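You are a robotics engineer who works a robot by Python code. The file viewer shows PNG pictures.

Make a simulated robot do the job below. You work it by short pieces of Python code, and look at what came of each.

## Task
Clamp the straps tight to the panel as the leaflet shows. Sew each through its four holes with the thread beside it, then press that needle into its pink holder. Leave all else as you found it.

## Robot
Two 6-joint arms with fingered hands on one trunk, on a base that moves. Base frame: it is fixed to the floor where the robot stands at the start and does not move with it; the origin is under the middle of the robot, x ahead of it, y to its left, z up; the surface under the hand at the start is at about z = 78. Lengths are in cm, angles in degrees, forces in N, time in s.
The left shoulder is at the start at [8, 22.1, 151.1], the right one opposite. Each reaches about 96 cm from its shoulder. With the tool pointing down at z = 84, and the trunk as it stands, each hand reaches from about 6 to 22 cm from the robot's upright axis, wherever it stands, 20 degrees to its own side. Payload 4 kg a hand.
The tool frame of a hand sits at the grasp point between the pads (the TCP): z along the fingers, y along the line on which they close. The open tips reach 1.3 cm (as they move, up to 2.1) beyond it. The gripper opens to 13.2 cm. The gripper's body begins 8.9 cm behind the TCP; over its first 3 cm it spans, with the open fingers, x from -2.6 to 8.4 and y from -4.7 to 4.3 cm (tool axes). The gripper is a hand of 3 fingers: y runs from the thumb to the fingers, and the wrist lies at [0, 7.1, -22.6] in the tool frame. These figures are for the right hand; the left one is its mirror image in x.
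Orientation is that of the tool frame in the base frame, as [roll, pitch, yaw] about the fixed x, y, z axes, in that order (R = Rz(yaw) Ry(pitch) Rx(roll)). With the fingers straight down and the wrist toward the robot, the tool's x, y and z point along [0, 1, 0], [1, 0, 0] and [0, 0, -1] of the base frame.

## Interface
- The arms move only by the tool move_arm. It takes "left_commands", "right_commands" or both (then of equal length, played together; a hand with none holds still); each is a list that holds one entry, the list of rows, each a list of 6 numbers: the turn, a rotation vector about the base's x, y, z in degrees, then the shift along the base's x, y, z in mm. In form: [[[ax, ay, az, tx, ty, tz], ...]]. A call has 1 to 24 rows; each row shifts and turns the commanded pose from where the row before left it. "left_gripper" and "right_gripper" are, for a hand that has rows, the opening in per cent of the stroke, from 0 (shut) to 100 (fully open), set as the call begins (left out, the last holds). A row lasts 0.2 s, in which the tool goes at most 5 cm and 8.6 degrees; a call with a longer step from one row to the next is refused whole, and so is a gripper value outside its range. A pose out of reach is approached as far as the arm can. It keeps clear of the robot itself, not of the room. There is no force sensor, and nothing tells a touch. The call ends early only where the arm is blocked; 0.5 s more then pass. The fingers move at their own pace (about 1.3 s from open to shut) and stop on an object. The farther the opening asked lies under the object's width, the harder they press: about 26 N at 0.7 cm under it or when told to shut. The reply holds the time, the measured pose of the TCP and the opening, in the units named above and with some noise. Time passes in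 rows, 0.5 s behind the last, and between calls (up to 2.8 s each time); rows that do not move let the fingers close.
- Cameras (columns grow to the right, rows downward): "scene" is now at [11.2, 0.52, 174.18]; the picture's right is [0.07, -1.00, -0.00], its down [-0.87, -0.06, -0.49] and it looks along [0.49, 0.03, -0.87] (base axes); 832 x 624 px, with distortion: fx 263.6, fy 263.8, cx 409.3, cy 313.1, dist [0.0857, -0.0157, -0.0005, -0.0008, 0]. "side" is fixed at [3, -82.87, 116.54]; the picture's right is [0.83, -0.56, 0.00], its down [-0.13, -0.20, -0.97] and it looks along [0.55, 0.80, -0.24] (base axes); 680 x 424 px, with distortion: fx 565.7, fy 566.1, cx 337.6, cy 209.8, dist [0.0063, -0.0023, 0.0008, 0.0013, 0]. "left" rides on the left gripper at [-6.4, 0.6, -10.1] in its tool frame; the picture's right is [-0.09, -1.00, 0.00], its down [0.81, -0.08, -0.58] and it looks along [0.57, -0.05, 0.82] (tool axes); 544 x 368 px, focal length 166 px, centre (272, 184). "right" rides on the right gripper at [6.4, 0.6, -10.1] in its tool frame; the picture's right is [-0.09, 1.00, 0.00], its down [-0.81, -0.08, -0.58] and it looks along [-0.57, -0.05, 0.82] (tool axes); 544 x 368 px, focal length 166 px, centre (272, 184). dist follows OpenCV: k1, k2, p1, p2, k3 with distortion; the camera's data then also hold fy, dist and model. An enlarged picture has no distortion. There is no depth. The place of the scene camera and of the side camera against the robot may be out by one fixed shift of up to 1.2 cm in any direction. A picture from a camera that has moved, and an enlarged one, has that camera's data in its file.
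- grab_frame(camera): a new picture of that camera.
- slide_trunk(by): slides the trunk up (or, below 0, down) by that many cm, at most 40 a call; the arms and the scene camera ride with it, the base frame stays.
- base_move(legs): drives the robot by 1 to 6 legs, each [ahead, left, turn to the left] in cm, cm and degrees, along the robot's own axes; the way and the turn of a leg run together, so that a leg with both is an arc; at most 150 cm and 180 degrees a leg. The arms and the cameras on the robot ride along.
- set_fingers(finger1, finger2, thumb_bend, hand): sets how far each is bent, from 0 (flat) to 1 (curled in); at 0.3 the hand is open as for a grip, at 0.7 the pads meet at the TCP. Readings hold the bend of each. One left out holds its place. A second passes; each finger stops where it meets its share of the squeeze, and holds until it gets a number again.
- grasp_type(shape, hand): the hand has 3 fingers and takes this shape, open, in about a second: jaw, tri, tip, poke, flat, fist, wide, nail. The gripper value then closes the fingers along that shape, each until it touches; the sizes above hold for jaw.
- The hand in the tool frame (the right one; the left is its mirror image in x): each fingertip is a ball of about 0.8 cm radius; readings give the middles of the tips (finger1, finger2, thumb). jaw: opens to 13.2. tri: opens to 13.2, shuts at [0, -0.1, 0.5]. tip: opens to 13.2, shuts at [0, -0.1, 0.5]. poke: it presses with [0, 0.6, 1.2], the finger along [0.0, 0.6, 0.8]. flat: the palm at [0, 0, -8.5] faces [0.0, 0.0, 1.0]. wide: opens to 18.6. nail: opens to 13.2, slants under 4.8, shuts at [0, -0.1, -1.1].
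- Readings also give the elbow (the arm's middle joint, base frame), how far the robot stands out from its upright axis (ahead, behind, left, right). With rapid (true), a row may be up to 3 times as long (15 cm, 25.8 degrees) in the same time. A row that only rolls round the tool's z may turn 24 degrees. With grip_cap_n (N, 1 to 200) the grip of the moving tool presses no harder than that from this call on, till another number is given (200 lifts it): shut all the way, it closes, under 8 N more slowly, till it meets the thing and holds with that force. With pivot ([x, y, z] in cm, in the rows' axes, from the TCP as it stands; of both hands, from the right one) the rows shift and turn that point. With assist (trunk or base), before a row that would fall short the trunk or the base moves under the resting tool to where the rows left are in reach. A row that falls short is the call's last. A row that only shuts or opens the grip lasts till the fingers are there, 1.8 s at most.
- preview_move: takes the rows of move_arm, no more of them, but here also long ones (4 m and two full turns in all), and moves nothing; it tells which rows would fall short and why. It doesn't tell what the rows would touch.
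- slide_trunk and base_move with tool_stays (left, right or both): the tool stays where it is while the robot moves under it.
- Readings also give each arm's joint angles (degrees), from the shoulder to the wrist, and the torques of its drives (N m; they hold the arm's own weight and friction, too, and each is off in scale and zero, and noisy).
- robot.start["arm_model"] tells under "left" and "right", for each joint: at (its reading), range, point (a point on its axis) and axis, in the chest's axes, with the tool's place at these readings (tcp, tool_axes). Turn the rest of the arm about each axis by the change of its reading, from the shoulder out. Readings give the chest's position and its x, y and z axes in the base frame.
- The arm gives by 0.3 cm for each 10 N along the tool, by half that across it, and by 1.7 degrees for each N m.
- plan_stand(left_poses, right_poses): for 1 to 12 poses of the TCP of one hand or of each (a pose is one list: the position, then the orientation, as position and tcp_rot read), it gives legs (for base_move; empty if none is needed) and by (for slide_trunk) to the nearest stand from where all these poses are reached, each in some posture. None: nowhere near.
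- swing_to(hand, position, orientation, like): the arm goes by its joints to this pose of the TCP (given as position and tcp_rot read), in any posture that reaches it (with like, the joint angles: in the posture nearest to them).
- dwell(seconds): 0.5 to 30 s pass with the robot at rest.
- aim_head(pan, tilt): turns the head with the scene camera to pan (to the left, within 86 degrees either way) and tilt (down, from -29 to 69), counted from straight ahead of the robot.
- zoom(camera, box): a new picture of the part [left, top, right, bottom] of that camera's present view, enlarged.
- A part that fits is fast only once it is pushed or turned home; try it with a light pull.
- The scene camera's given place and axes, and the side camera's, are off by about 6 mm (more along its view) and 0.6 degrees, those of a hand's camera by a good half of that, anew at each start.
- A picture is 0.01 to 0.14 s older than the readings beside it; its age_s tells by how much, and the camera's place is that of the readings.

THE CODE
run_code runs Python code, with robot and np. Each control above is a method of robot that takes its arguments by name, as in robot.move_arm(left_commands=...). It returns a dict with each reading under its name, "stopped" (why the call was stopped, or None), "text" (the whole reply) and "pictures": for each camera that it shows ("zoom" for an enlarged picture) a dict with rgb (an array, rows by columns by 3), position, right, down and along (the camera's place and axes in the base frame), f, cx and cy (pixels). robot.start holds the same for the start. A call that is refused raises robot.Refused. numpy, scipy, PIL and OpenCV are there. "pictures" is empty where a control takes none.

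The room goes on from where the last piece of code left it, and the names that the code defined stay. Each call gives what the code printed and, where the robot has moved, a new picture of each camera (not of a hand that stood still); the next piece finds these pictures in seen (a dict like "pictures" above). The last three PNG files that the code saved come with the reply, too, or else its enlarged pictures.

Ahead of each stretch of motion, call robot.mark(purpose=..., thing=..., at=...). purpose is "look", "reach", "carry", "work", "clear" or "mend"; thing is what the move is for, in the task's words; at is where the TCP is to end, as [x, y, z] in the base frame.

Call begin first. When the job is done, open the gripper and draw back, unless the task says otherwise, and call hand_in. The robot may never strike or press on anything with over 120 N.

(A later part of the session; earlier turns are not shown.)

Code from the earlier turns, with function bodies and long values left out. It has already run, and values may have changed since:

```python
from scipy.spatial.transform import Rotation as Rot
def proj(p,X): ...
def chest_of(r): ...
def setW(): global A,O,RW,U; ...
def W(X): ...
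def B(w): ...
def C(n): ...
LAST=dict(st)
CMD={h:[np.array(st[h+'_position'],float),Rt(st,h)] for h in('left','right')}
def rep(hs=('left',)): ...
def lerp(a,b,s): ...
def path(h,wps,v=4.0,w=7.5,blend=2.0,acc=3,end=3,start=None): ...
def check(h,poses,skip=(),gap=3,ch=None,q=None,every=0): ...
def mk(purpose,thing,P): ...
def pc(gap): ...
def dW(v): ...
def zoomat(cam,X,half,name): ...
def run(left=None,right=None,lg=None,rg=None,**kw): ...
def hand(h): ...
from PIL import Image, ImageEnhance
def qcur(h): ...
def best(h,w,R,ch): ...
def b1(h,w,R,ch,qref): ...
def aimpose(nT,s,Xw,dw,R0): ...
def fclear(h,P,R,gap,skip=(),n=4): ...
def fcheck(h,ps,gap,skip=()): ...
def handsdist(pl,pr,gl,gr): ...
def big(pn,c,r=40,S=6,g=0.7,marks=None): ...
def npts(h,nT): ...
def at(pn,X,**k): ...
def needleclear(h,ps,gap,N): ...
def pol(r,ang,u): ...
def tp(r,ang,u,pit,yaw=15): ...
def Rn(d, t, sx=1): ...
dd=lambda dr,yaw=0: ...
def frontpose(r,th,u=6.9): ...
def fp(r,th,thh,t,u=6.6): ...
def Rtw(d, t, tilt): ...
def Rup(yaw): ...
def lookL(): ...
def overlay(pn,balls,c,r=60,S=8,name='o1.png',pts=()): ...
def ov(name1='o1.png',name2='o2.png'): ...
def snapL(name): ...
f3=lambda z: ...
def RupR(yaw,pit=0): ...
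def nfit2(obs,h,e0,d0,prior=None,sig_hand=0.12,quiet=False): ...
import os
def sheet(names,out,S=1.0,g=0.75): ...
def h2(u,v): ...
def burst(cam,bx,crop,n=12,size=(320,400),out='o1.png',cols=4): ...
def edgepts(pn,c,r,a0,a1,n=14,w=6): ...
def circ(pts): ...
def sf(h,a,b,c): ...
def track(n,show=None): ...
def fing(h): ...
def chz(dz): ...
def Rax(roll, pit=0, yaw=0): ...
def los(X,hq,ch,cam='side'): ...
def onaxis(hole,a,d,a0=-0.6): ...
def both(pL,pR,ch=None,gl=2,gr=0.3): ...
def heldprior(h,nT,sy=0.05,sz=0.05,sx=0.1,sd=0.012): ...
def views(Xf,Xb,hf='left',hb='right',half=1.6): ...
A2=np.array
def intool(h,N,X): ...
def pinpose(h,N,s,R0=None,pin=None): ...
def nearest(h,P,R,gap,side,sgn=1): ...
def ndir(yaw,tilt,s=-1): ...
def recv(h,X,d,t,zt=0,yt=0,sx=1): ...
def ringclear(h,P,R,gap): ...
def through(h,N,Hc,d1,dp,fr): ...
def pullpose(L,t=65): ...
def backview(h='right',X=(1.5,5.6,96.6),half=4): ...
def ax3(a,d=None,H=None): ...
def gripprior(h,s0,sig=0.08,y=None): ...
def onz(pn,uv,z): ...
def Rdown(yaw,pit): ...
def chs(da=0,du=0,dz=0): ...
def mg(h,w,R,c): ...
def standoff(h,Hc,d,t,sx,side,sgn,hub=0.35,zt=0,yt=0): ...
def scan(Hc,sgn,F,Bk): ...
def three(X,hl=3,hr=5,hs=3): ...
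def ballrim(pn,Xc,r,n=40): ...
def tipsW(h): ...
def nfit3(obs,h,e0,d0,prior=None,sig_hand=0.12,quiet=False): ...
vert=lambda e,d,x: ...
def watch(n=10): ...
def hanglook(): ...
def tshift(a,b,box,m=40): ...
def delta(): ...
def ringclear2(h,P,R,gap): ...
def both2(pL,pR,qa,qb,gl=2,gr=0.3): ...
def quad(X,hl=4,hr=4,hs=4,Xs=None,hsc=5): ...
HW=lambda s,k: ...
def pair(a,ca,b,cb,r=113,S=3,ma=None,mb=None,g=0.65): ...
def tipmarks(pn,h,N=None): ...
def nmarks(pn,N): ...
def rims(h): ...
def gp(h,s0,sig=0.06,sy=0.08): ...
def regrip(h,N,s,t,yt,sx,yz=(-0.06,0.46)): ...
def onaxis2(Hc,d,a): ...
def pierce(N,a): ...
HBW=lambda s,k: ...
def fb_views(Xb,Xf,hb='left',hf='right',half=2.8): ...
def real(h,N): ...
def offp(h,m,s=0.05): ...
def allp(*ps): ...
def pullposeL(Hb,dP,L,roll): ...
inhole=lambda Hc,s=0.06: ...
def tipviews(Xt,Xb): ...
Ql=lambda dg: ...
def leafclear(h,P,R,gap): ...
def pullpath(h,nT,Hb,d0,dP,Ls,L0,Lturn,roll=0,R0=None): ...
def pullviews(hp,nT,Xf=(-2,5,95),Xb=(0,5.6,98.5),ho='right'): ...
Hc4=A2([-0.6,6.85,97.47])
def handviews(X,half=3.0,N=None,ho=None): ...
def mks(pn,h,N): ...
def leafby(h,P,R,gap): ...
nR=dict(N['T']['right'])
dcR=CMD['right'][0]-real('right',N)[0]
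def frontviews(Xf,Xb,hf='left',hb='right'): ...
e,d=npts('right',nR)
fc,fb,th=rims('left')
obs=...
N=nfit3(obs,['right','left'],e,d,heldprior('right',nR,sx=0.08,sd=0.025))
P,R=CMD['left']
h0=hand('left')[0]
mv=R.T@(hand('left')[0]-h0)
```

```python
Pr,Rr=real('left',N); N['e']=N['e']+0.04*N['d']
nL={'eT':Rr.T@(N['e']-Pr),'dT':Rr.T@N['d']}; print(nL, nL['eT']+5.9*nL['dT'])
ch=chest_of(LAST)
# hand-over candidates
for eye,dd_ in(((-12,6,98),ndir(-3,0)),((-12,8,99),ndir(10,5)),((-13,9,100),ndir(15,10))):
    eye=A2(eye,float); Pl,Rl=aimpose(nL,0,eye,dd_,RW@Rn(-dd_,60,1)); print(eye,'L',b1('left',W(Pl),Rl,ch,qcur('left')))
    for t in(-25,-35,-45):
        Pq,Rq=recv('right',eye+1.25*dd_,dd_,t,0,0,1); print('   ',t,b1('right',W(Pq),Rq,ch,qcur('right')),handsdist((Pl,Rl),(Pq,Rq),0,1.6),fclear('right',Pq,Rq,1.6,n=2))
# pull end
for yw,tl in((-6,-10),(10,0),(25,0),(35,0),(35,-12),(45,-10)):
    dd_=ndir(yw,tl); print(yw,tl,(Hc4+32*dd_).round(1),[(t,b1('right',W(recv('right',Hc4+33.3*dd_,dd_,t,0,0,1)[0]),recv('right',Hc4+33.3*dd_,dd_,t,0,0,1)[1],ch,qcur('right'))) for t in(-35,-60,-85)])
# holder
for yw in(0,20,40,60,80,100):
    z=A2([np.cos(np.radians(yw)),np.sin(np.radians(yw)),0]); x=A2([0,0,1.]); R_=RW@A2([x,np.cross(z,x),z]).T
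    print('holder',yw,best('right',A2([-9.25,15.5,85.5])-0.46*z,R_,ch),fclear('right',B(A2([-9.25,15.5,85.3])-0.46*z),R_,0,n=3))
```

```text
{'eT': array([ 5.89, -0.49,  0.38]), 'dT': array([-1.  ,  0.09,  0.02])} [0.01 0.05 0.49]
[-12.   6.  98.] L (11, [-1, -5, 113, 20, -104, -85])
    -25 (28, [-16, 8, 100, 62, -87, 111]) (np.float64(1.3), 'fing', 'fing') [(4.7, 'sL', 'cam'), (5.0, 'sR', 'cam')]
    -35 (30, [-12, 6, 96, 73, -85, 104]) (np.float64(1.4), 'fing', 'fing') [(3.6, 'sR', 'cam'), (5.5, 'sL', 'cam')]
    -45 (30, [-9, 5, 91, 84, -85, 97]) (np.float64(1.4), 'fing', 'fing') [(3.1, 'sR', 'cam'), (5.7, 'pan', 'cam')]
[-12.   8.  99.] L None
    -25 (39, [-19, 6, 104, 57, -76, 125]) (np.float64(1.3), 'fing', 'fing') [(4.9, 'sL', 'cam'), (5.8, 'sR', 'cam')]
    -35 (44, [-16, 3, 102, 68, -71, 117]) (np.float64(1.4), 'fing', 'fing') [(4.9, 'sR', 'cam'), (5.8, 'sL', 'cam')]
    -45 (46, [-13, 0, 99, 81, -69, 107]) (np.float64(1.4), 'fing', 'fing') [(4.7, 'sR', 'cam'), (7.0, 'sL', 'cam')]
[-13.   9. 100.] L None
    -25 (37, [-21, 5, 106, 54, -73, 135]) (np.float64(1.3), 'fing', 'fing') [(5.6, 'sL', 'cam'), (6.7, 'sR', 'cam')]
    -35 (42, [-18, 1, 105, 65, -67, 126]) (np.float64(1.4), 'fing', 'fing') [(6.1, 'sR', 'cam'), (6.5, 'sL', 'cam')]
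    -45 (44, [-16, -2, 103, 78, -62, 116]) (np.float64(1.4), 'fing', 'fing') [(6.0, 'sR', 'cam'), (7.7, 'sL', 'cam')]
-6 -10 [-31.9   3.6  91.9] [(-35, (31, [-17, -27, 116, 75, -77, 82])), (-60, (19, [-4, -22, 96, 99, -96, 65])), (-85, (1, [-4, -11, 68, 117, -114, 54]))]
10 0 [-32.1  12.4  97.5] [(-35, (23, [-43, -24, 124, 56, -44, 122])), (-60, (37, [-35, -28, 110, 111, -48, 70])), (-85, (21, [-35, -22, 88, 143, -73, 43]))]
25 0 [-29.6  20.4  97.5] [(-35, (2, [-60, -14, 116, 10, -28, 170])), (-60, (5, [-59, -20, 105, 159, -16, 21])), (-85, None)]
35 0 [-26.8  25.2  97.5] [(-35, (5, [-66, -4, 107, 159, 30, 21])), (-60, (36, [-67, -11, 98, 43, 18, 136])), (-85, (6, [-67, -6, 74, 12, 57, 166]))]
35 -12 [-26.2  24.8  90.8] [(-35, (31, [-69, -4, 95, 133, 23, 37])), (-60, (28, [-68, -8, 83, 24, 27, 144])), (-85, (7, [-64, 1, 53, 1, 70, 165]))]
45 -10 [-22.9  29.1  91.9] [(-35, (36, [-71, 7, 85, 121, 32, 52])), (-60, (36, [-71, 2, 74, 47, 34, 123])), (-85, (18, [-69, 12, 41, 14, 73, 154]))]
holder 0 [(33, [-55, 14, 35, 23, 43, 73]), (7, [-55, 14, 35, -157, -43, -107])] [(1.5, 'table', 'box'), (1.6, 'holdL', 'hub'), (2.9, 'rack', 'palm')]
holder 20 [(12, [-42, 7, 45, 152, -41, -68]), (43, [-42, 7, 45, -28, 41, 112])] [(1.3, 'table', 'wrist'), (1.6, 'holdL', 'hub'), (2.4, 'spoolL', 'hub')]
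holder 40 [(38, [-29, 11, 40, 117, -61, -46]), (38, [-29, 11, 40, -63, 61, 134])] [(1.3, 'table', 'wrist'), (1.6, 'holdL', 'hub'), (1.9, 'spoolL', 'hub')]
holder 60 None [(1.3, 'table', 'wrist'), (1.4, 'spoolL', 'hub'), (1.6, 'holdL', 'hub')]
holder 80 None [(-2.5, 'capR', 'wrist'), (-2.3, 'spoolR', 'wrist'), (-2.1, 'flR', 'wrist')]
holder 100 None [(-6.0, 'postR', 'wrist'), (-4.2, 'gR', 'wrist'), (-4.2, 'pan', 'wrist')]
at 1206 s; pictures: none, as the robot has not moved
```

```python
dX=-ndir(3,5,1); fr=np.r_[0.02,0.06,0.12,np.linspace(0.19,0.93,11),1.0]
pull1=through('left',N,Hc4+[0,-0.02,0],dX,4.6,fr)
dcL=CMD['left'][0]-real('left',N)[0]
eyeH=A2([-10.5,5.9,98.0]); dH=ndir(-5,-2)
Pl,Rl=aimpose(nL,0,eyeH,dH,RW@Rn(-dH,66,1)); Pl=Pl+dcL
rest=path('left',[(Pl,Rl)],v=1.2,w=4,acc=2,end=3,start=pull1[-1])
pL=[tuple(CMD['left'])]*4+pull1+rest
check('left',pL,gap=0); fcheck('left',pL[8:],0); print([W(p+r@nL['eT']-dcL).round(1).tolist() for p,r in pL[3::2]])
P,R=CMD['right']; Pq,Rq=recv('right',eyeH+1.25*dH,dH,-28,0,0,1); Pq=Pq+dcR; Pp_=Pq-Rq[:,2]*2.4
Rm=lerp((P,R),(Pq,Rq),0.5)[1]
wp=[(P-R[:,2]*2.2+dW([0.5,0,0]),R),(B([3.0,1.5,108.5]),R),(B([-1.5,0.8,111.0]),Rm),(B([-8,2,108.5]),Rq),(Pp_,Rq)]
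pR=[(P,R)]*2+path('right',wp,v=1.7,w=5,blend=3,acc=3,end=3); print(len(pL),len(pR))
check('right',pR,gap=2.4); fcheck('right',pR[4:],2.4); print([min(ringclear2('right',p-dcR,r,2.4))[0] for p,r in pR]); both2(pL,pR,qcur('left'),qcur('right'),0,2.4)
```

```text
left 28 rows; ikerr 0.0 joint margin (np.float64(17.0), 26, array([  2.,  -4., 110.,  26., -98., -86.])) max step 2 end q [  2.  -5. 110.  26. -98. -86.] 
   clear [(-0.0, 'sL', 'tip', 0), (0.3, 'pan', 'tip', 0), (0.6, 'gL', 'tip', 0), (1.9, 'nutL', 'tip', 9)]
  fine left [(1.2, 'sL', 'fing', 0), (1.5, 'pan', 'fing', 0), (1.8, 'gL', 'fing', 0), (1.8, 'nutL', 'thumb', 0), (1.9, 'redL', 'thumb', 0)]
[[2.9, 7.3, 98.0], [2.6, 7.3, 97.9], [2.0, 7.1, 97.8], [1.4, 7.0, 97.7], [0.7, 6.9, 97.6], [0.0, 6.9, 97.5], [-0.7, 6.8, 97.5], [-1.3, 6.8, 97.4], [-2.3, 6.7, 97.4], [-4.6, 6.5, 97.6], [-7.0, 6.2, 97.8], [-9.3, 6.0, 97.9], [-10.5, 5.9, 98.0]]
28 23
right 23 rows; ikerr 0.0 joint margin (np.float64(14.4), 11, array([  -6.,   31.,   84.,   71., -101.,  111.])) max step 5 end q [-12.   9. 100.  67. -90. 109.] 
   clear [(-0.0, 'gL', 'tip', 0), (0.2, 'pan', 'tip', 0), (0.4, 'sL', 'tip', 0), (1.7, 'sR', 'tip', 10)]
  fine right [(0.7, 'gL', 'fing', 0), (0.9, 'pan', 'hub', 0), (1.0, 'sL', 'thumb', 0), (1.2, 'sR', 'hub', 6), (3.2, 'gR', 'hub', 0)]
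[0.9, 0.9, 1.02, 1.2, 1.48, 1.91, 2.11, 2.35, 2.61, 2.3, 1.98, 2.28, 2.72, 2.64, 2.92, 3.74, 4.47, 5.07, 5.69, 6.07, 5.46, 5.21, 5.04]
arms (np.float64(-1.5), 'tip', 'tip') [1.4, 1.4, 1.5, 1.9, 2.6, 3.5, 4.5, 5.8, 7.0, 8.0, 8.4, 8.4, 8.0, 7.3, 6.5, 5.8, 4.9, 3.7, 2.5, 1.4, 0.1, -0.5, -0.6, -1.5, -0.7, 0.4, 1.2, 1.6] 
 hands [1.4, 1.4, 1.4, 1.8, 2.5, 3.4, 4.4, 5.6, 6.9, 7.9, 8.4, 8.5, 8.2, 7.6, 7.0, 6.2, 5.3, 4.1, 2.7, 1.4, 0.1, -0.7, -0.7, -1.6, -0.8, 0.2, 1.0, 1.4]
at 1206 s; pictures: none, as the robot has not moved
```

```python
pR=[(P,R)]*2+path('right',wp,v=1.22,w=5,blend=3,acc=2,end=3); print(len(pL),len(pR))
both2(pL,pR,qcur('left'),qcur('right'),0,2.4)
mk('work','left thread',pL[-1][0]); run(left=pL,right=pR,rg=pc(2.0)); fing('left'); rep(('left','right'))
e,d=npts('left',nL); quad(e+2*d,3.6,3.6,13,B([-5,5,92]),hsc=8)
```

```text
28 30
arms (np.float64(1.4), 'tip', 'tip') [1.4, 1.4, 1.5, 2.0, 2.5, 3.1, 3.9, 4.7, 5.7, 6.6, 7.6, 8.3, 8.7, 8.9, 8.8, 8.5, 8.1, 7.5, 6.9, 6.2, 5.5, 4.8, 4.0, 3.4, 3.1, 2.9, 2.7, 2.3, 1.8, 1.6] 
 hands [1.4, 1.4, 1.4, 1.9, 2.4, 2.9, 3.8, 4.6, 5.5, 6.5, 7.4, 8.2, 8.7, 8.9, 8.9, 8.7, 8.3, 7.8, 7.2, 6.6, 5.8, 5.0, 4.1, 3.4, 2.9, 2.8, 2.6, 2.0, 1.6, 1.4]
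left t 1214.1 [[-1.12, 0.5, 0.48], [1.13, 0.55, 0.52], [-0.05, -0.91, 0.36]] D 1.44
left t 1214.1 W [-16.39   5.76  98.05] meas-cmd [ 0.06 -0.2   0.07] [-0.1  0.  -0.3] gap 0.0 q [  2.  -5. 111.  26. -98. -86.]
right t 1214.1 W [-11.79   4.42 100.49] meas-cmd [ 0.15 -0.06  0.01] [-0.2  0.2  0.2] gap 2.03 q [-13.   9. 100.  66. -90. 109.]
at 1214 s; pictures: scene, right, left, side, o1.png
```

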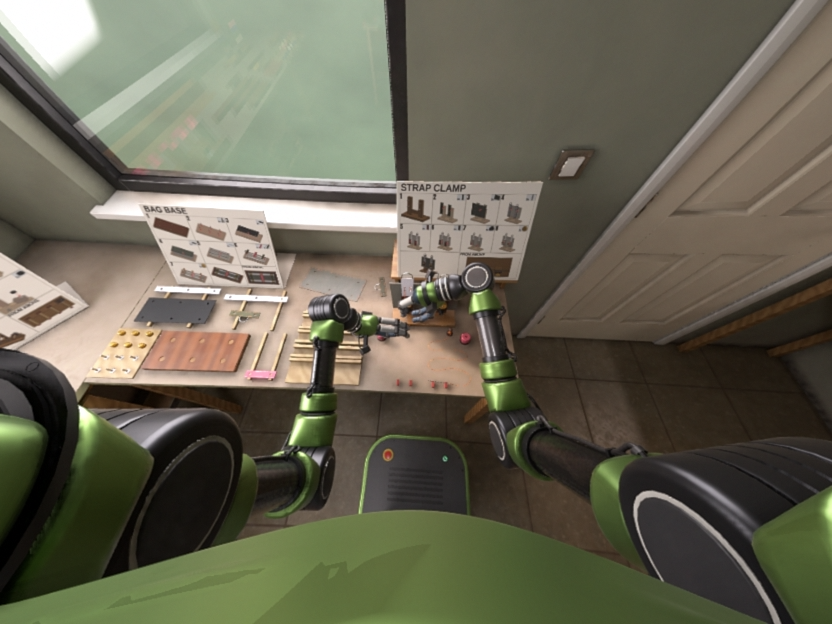

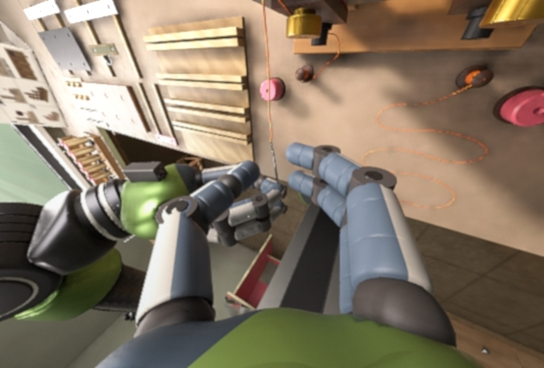

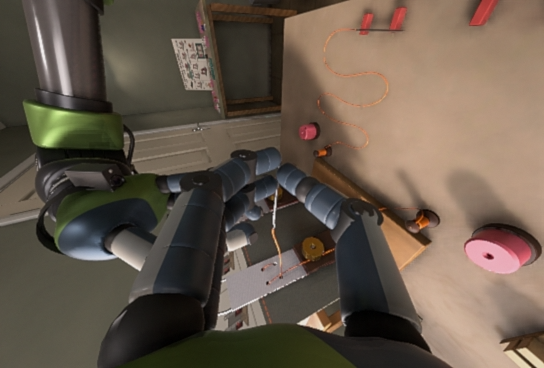

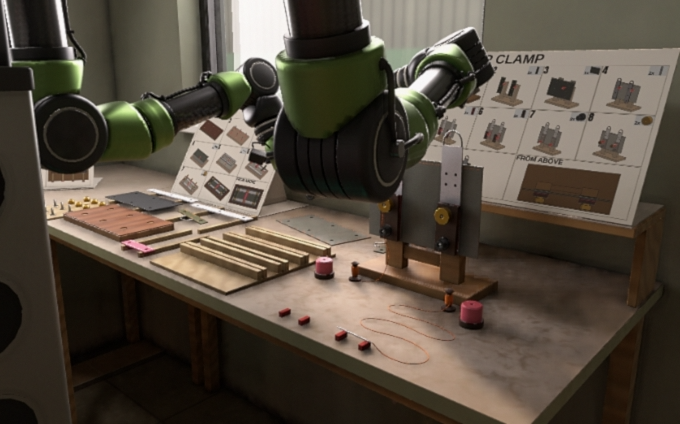

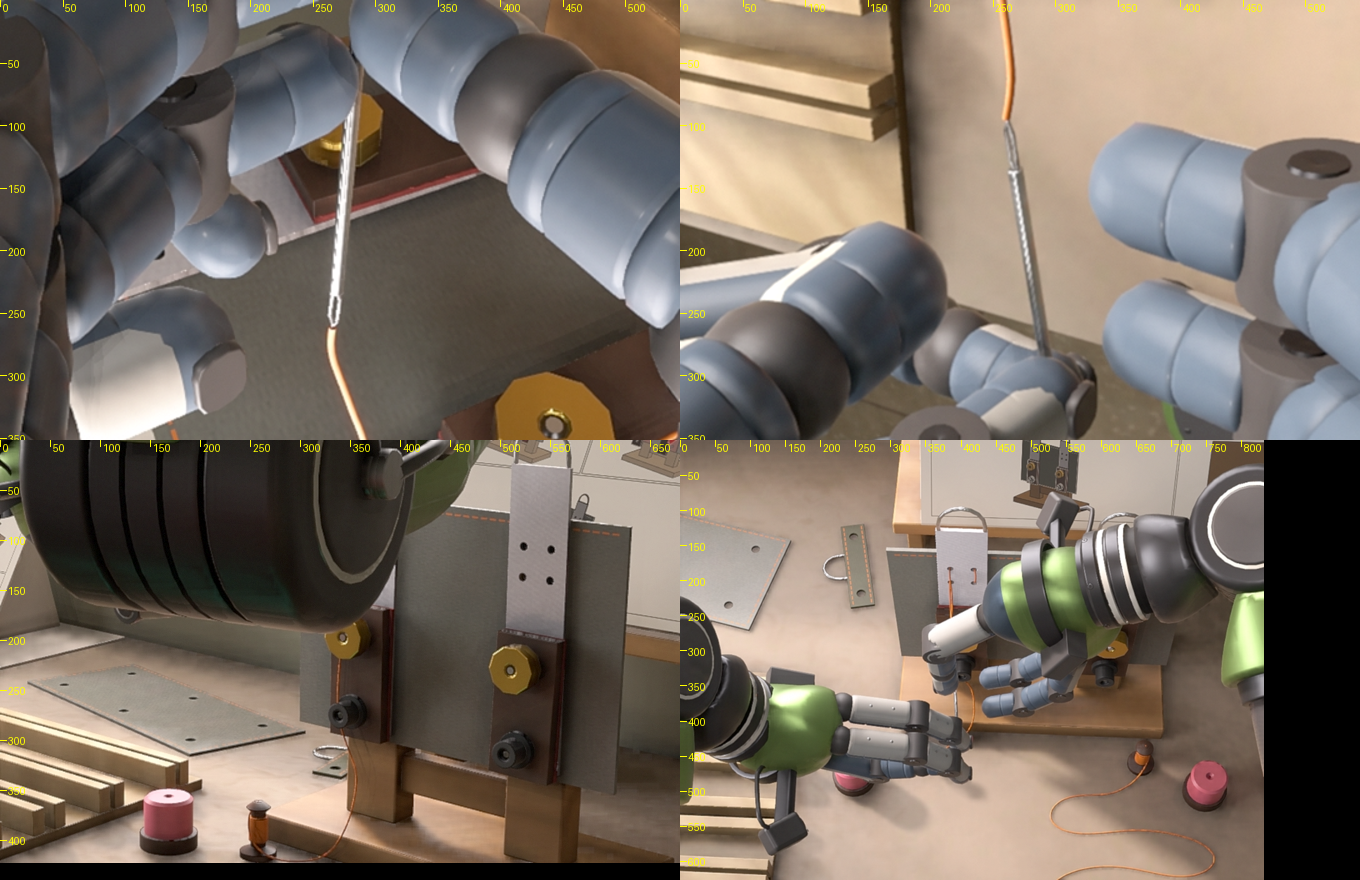

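```python
pair('v_left',(240,200),'v_right',(272,184))
```

```text
at 1214 s; pictures: o2.png
```

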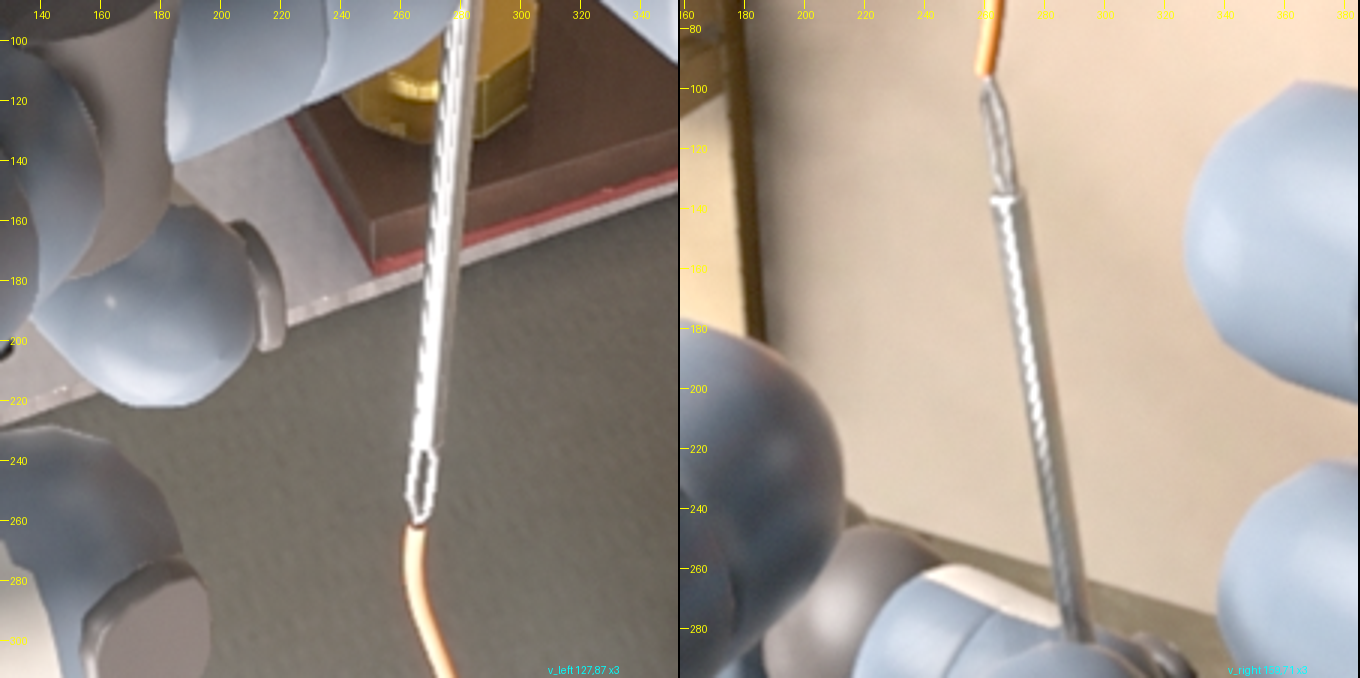

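```python
fc,fb,th=rims('right')
obs=[('v_left','eye',(265.8,261),1.5),('v_left','on',(278.5,110),1.2),('v_left','on',(270,220),1.2),('v_right','eye',(260.5,96),1.5),('v_right','sh',(267.3,137),1.5),('v_right','on',(290,278),1.2)]
obs+=[('v_left',fb,p,2) for p in((180,222.3),(200,216),(160,215))]+[('v_left',th,p,2.5) for p in((150,229),(172,238),(183,255))]
N=nfit3(obs,['left','right'],e,d,allp(offp('left',[0.03,-0.04,-0.04],0.1),offp('right',[0.03,0.03,0.03],0.1)))
def regrip2(h,N,s,t,yt,sx,zt=0,yz=(-0.06,0.47)):
    dc=CMD[h][0]-(hand(h)[0]+N['off'][h]); dR=CMD[h][1]@hand(h)[1].T; dw=RW.T@N['d']; dd=dw*np.sign(dw[0])
    R=RW@Rn(dd,t,sx)@Rot.from_euler('yz',[zt,yt],degrees=True).as_matrix(); print('needle in tool',(R.T@N['d']).round(3)); return N['e']+s*N['d']-R@[0,*yz]+dc,dR@R
Pg,Rg=regrip2('right',N,1.35,-28,0,1,zt=-3); pR=path('right',[(Pg,Rg)],v=0.8,acc=2,end=3); print(needleclear('right',pR,1.6,N))
```

```text
eye [-9.76  5.57 98.03] tip [-16.91   4.94  97.52] dir [-0.993, -0.089, -0.072] 
  offs L [-0.9   0.08  0.12] R [ 0.93 -0.08 -0.13] side [0. 0. 0.] scene [0. 0. 0.] 
  res [ 1.5 14.3  0.3 -1.4  6.1  4.3  4.4  2.8 -0.7 19.3 17.7 17.2 14.3 11.8  7.4 -9.3  1.2  1.6  9.  -1.1 -1.6]
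   left tool: s at thumb 7.49 (from tip -0.29) y,z there [-0.14  1.16] dir [-0.997, 0.062, 0.039] sd [0.08 0.04 0.09]
   right tool: s at thumb 1.23 (from tip 5.97) y,z there [0.05 2.69] dir [-0.999, 0.017, 0.037] sd [0.03 0.02 0.06]
needle in tool [-1.    0.    0.05]
[(1.44, 'fing'), (1.02, 'fing'), (0.75, 'fing'), (0.65, 'thumb'), (0.61, 'thumb')]
at 1214 s; pictures: none, as the robot has not moved
```

```python
N=nfit3(obs[:6],['left','right'],e,d,allp(offp('left',[0.03,-0.04,-0.04],0.07),offp('right',[0.03,0.03,0.03],0.07)))
T=tipsW('right'); print([proj(C('v_left'),t).round() for t in T], LAST['right_fingertips'])
pair('v_left',(200,220),'v_right',(272,184),ma=tipmarks('v_left','right',N)+nmarks('v_left',N),mb=tipmarks('v_right','left',N)+nmarks('v_right',N))
```

```text
eye [-10.57   5.93  98.18] tip [-17.68   5.1   97.41] dir [-0.988, -0.116, -0.107] 
  offs L [-0.02 -0.09 -0.03] R [0.06 0.08 0.03] side [0. 0. 0.] scene [0. 0. 0.] 
  res [ 0.3 -0.6 -0.   0.4 -0.1  0.7 -0.4 -1.1  0.  -0.7 -0.7  0.1  0.5  0.8 -0. ]
   left tool: s at thumb 5.87 (from tip 1.33) y,z there [-0.15  0.61] dir [-0.996, 0.041, 0.079] sd [0.07 0.04 0.08]
   right tool: s at thumb 1.31 (from tip 5.89) y,z there [-0.06  2.81] dir [-0.997, 0.058, 0.055] sd [0.04 0.02 0.09]
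[array([176., 179.]), array([168.,  96.]), array([133., 269.])] [[1.21, 1.79, 0.53], [-1.15, 1.87, 0.57], [0.0, -1.97, 0.43]]
at 1214 s; pictures: o2.png
```

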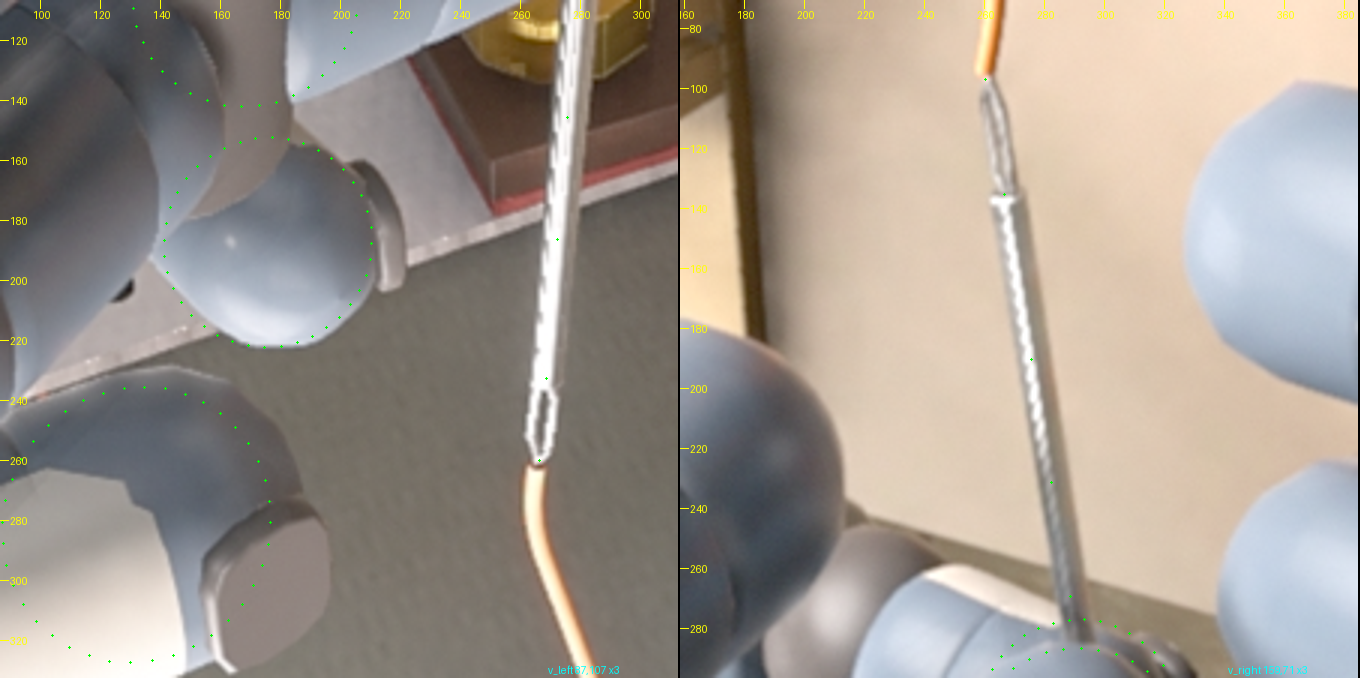

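```python
obs=obs[:6]+[('v_left',fc,p,2) for p in((180,222.3),(200,216),(160,215))]+[('v_left',th,p,2.5) for p in((150,229),(172,238),(183,255))]
N=nfit3(obs,['left','right'],e,d,allp(offp('left',[0.03,-0.04,-0.04],0.1),offp('right',[0.03,0.03,0.03],0.1)))
Pg,Rg=regrip2('right',N,1.35,-28,0,1,zt=-3); pR=path('right',[(Pg,Rg)],v=0.8,acc=2,end=3); print(needleclear('right',pR,1.6,N))
mk('reach','left needle',Pg); run(right=pR,rg=pc(1.6)); fing('left'); rep(('right',))
handviews(N['e']+1.8*N['d'],3.0,N,'right')
zoomat('scene',N['e']+1.5*N['d'],2,'v_scene'); os.remove('v_scene.png'); at('v_scene',N['e']+1.5*N['d'],r=68,S=5,marks=mks('v_scene','right',N)).save('o1.png')
```

```text
eye [-10.51   5.88  98.23] tip [-17.62   5.05  97.46] dir [-0.988, -0.116, -0.107] 
  offs L [-0.03 -0.1   0.03] R [ 0.06  0.1  -0.04] side [0. 0. 0.] scene [0. 0. 0.] 
  res [ 0.3 -0.4 -0.   0.4 -0.   0.6 -0.4 -0.9  0.   0.4  0.2  0.3  0.4  0.8 -0.  -0.6 -0.6  0.7  0.3  0.7 -0.7]
   left tool: s at thumb 5.93 (from tip 1.27) y,z there [-0.15  0.66] dir [-0.996, 0.041, 0.079] sd [0.08 0.04 0.08]
   right tool: s at thumb 1.37 (from tip 5.83) y,z there [-0.05  2.68] dir [-0.997, 0.058, 0.055] sd [0.02 0.02 0.04]
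needle in tool [-1.   -0.    0.05]
[(1.5, 'fing'), (1.08, 'fing'), (0.76, 'thumb'), (0.64, 'thumb'), (0.61, 'thumb')]
left t 1215.5 [[-1.12, 0.5, 0.48], [1.13, 0.55, 0.52], [-0.05, -0.91, 0.36]] D 1.44
right t 1215.5 W [-11.83   5.51  98.5 ] meas-cmd [ 0.13  0.   -0.02] [-0.1 -0.1 -0.2] gap 1.63 q [-14.   9.  97.  67. -89. 103.]
at 1216 s; pictures: scene, right, side, o2.png, o1.png
```

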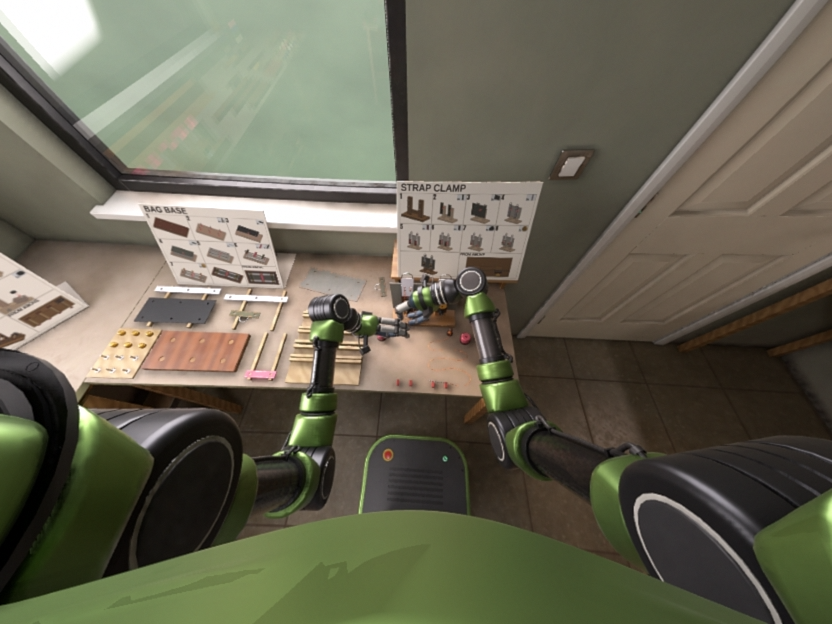

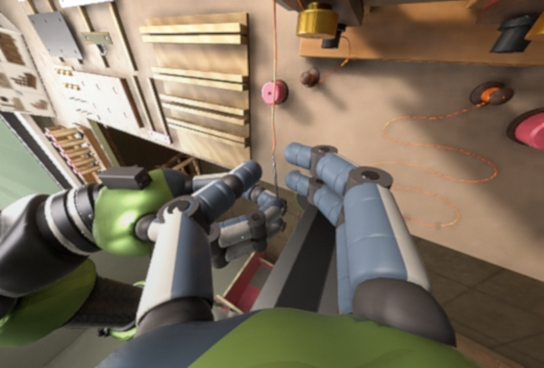

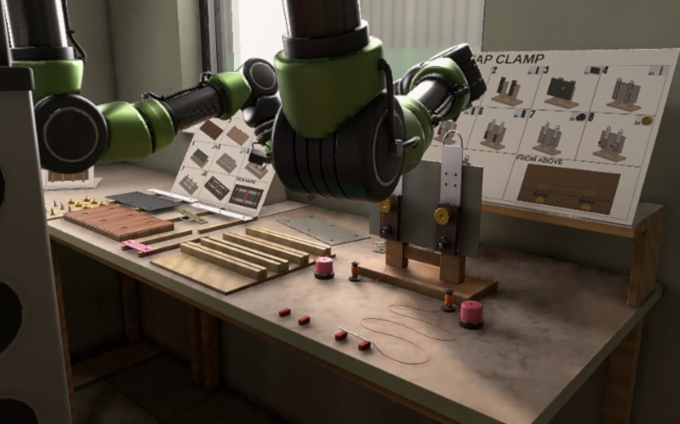

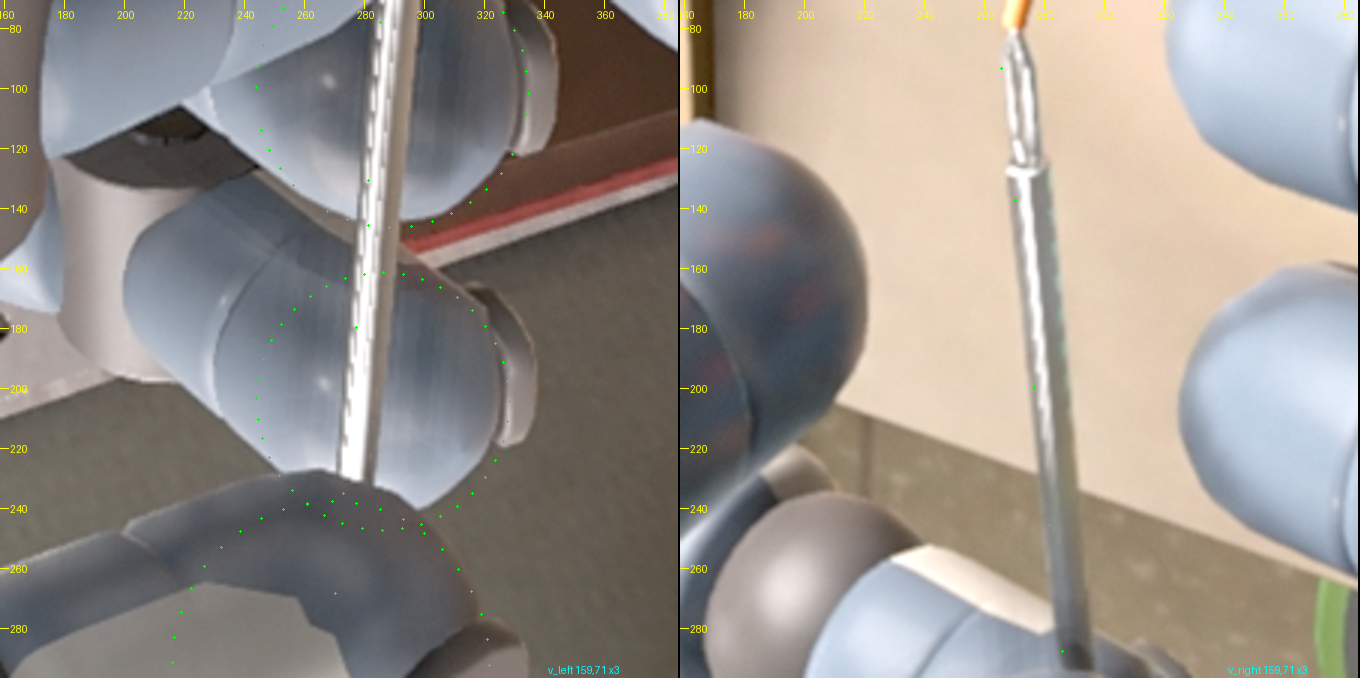

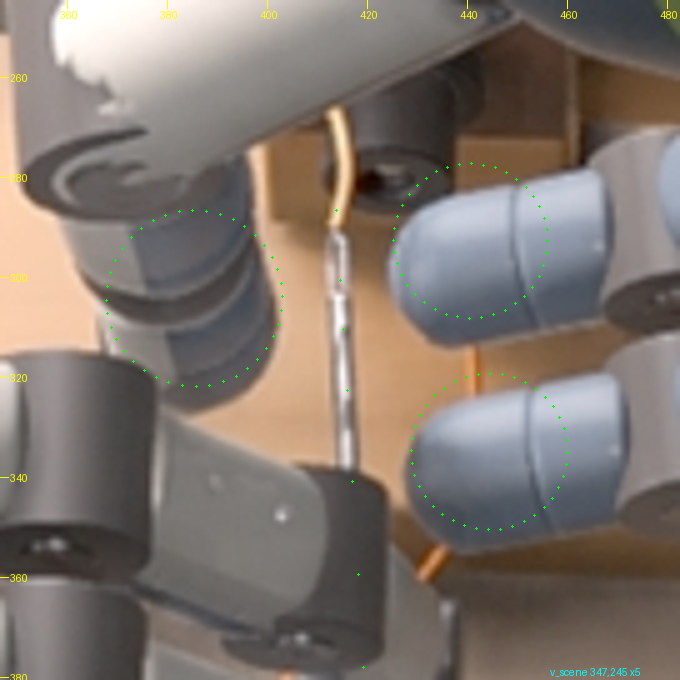

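```python
fc,fb,th=rims('right')
obs=[('v_left','on',(287.5,100),1.2),('v_left','on',(277.5,220),1.2),('v_right','eye',(270,81.5),1.5),('v_right','sh',(274,127),1.5),('v_right','on',(288.5,280),1.2),('v_scene','eye',(414,290.3),0.8),('v_scene','on',(415.7,335),0.5)]
obs+=[('v_left',fb,p,2) for p in((290,143.8),(312,138),(329,115))]+[('v_left',fc,p,2) for p in((298,240),(312,231),(322,213))]+[('v_left',th,p,2.5) for p in((265,227),(288,235),(305,250),(316,270))]
obs+=[('v_scene',fc,p,0.7) for p in((424,298),(428,308),(438,313.8))]+[('v_scene',fb,p,0.7) for p in((427.7,340),(432,350),(442,355))]+[('v_scene',th,p,0.7) for p in((401.5,306),(398,319))]
N=nfit3(obs,['left','right'],N['e'],N['d'],sig_hand=0.2)
```

```text
eye [-10.44   5.85  98.07] tip [-17.55   5.08  97.3 ] dir [-0.988, -0.108, -0.107] 
  offs L [-0.15 -0.01 -0.02] R [-0.    0.08 -0.08] side [-0.  0.  0.] scene [ 0.16 -0.07  0.1 ] 
  res [ 0.   0.5  0.4  0.3  0.4 -0.4  0.2 -1.1  0.1 -0.6 -0.3  1.   0.9 -0.8 -0.4 -0.3  0.8 -0.2 -0.8 -1.1  0.4  0.4  1.3  0.1 -0.4 -0.4 -0.3 -1.2]
   left tool: s at thumb 6.12 (from tip 1.08) y,z there [-0.18  0.79] dir [-0.997, 0.036, 0.072] sd [0.15 0.04 0.14]
   right tool: s at thumb 1.34 (from tip 5.86) y,z there [0.04 0.5 ] dir [-0.999, -0.004, 0.049] sd [0.02 0.01 0.02]
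at 1216 s; pictures: none, as the robot has not moved
```

```python
run(right=[tuple(CMD['right'])],rg=0,grip_cap_n=5); fing('right'); fing('left'); nR=dict(N['T']['right'])
handviews(N['e']+2.2*N['d'],3.4,N,'right')
```

```text
right t 1216.7 [[1.26, 0.43, 0.41], [-1.16, 0.29, 0.39], [-0.04, -0.58, 0.33]] D 0.94
left t 1216.7 [[-1.16, 0.38, 0.42], [1.15, 0.35, 0.39], [0.01, -0.66, 0.29]] D 1.02
at 1217 s; pictures: scene, right, side, o2.png
```

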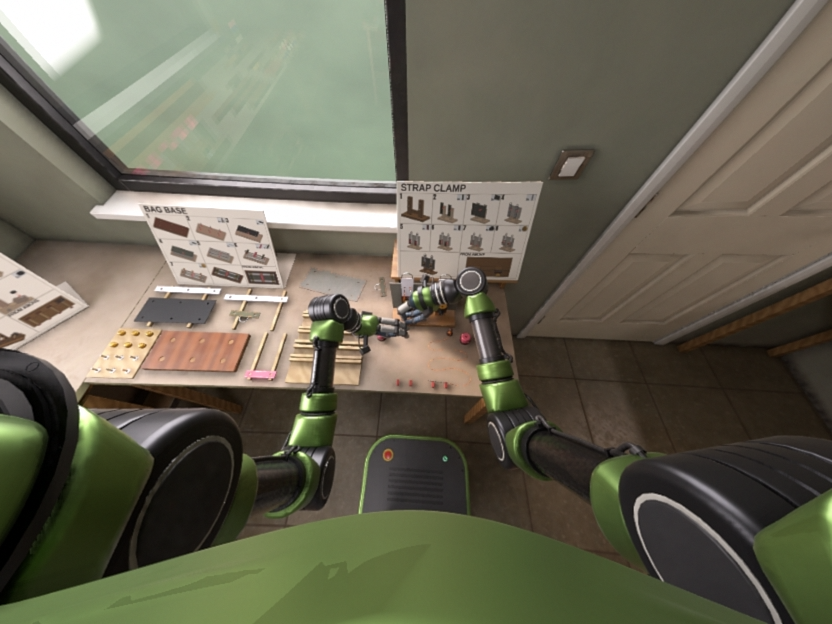

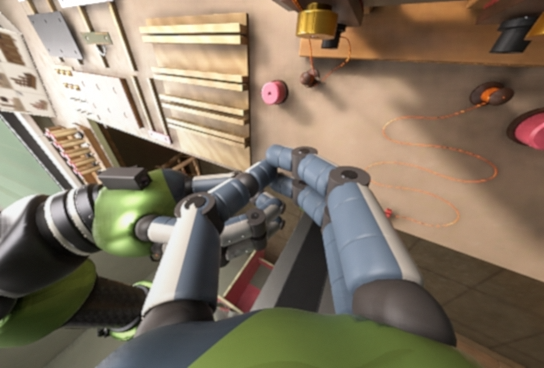

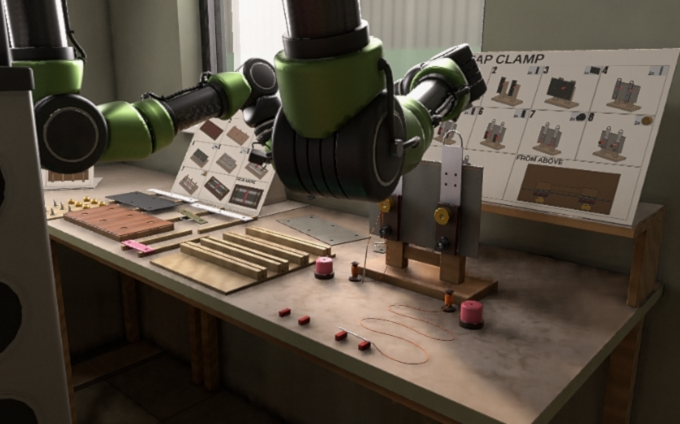

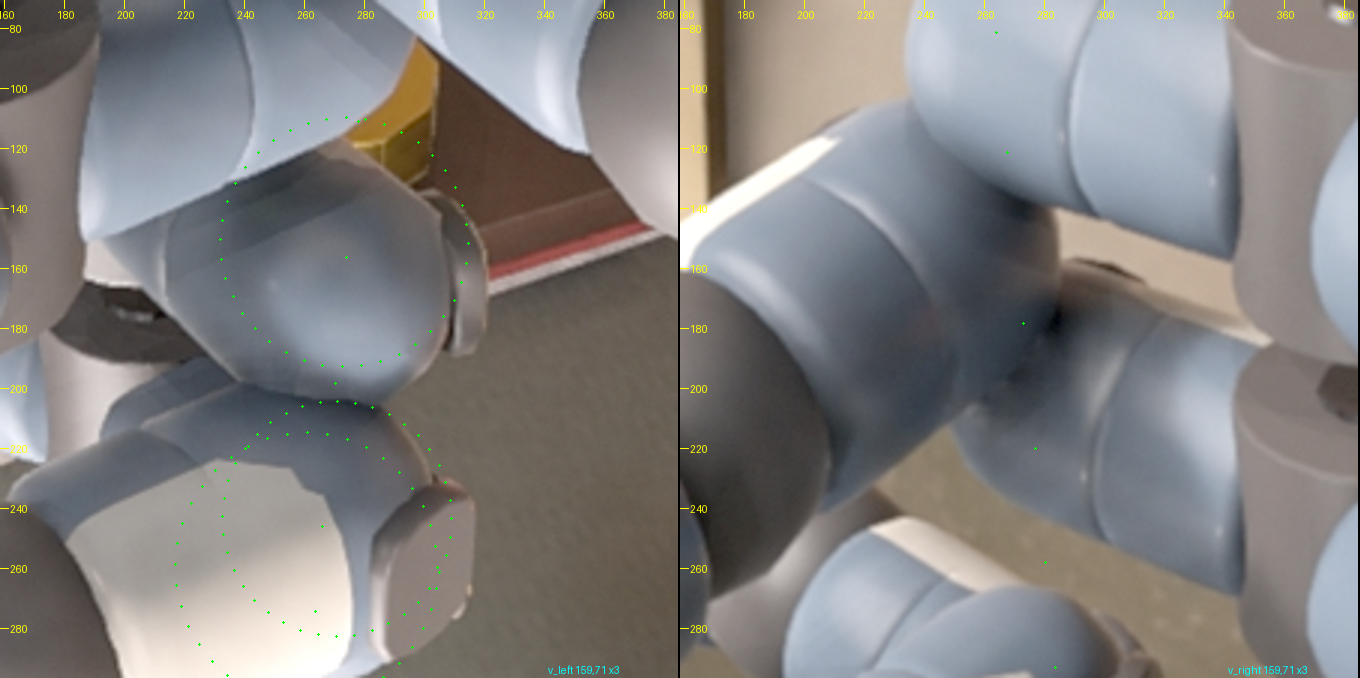

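```python
zoomat('side',B([-3.5,6.5,86]),9,'v_side'); zoomat('scene',B([-3.5,6.5,86]),7,'v_scene'); zoomat('left',B([-3.5,6.5,88]),9,'v_left'); zoomat('right',B([-3.5,6.5,86]),7,'v_right')
for n in('v_left','v_right','v_side','v_scene'): os.remove(n+'.png')
sheet(['v_left','v_right','v_side','v_scene'],'o1.png')
```

```text
at 1222 s; pictures: o1.png
```

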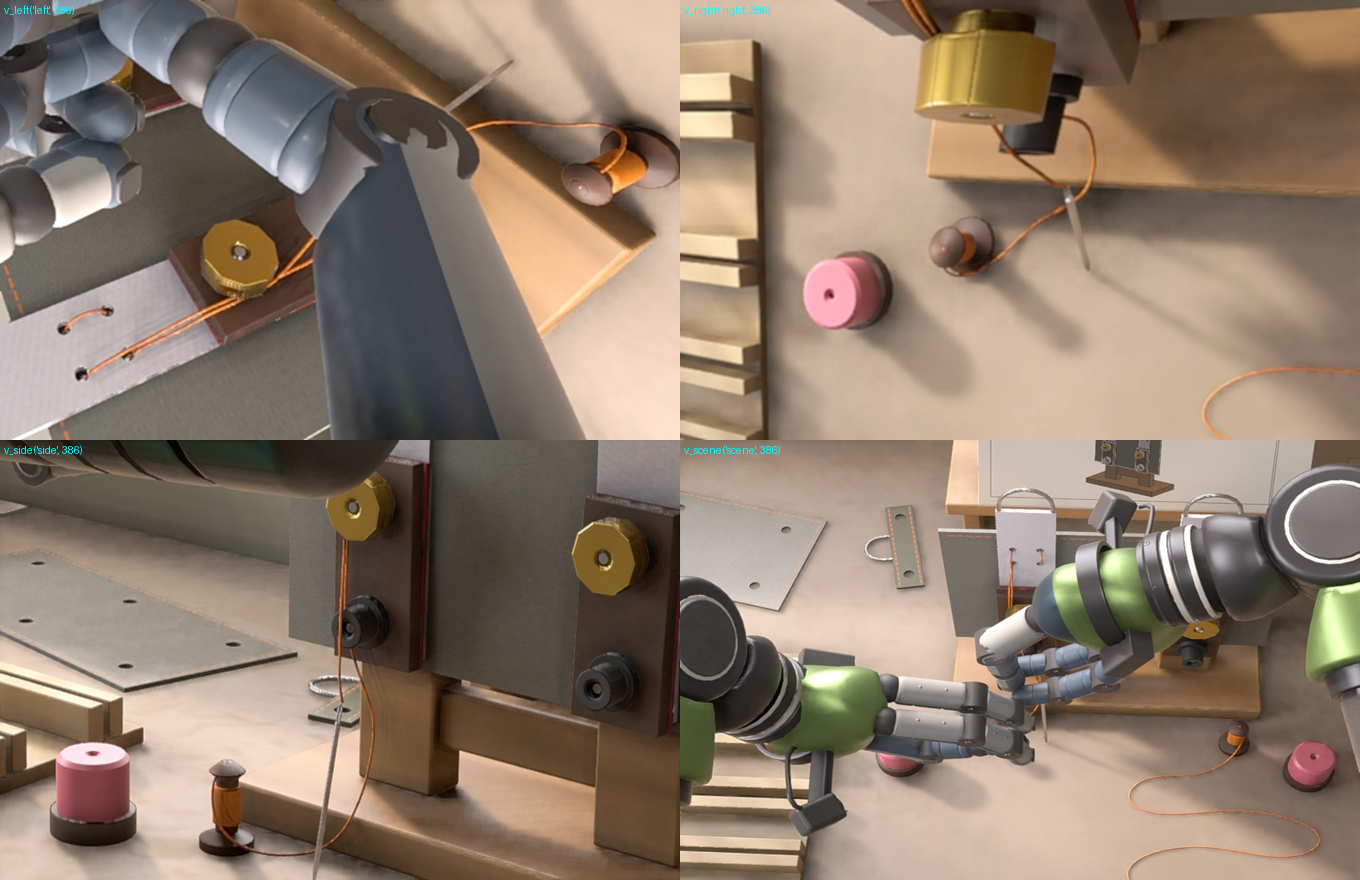

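```python
Xn=B([-5.5,5.3,82])
zoomat('side',Xn,5.5,'v_side'); zoomat('right',Xn,3.5,'v_right'); zoomat('left',B([-6.5,5,80]),3.5,'v_left'); zoomat('scene',Xn,4,'v_scene')
zoomat('right',B([-9.25,15.5,81.4]),1,'h_right'); zoomat('side',B([-9.25,15.5,81.4]),1,'h_side')
for n in('v_left','v_right','v_side','v_scene','h_right','h_side'): os.remove(n+'.png')
im=Image.new('RGB',(1360,680)); im.paste(big('v_side',(340,212),r=170,S=2),(0,0)); im.paste(big('v_right',(272,184),r=113,S=3),(680,0)); im.save('o1.png')
im=Image.new('RGB',(1360,680)); im.paste(big('v_left',(272,184),r=113,S=3),(0,0)); im.paste(at('v_scene',Xn,r=113,S=3),(680,0)); im.save('o2.png')
im=Image.new('RGB',(1360,680)); im.paste(at('h_right',B([-9.25,15.5,81.4]),r=42,S=8),(0,0)); im.paste(at('h_side',B([-9.25,15.5,81.4]),r=56,S=6),(680,0)); im.save('o3.png')
```

```text
at 1226 s; pictures: o1.png, o2.png, o3.png
```

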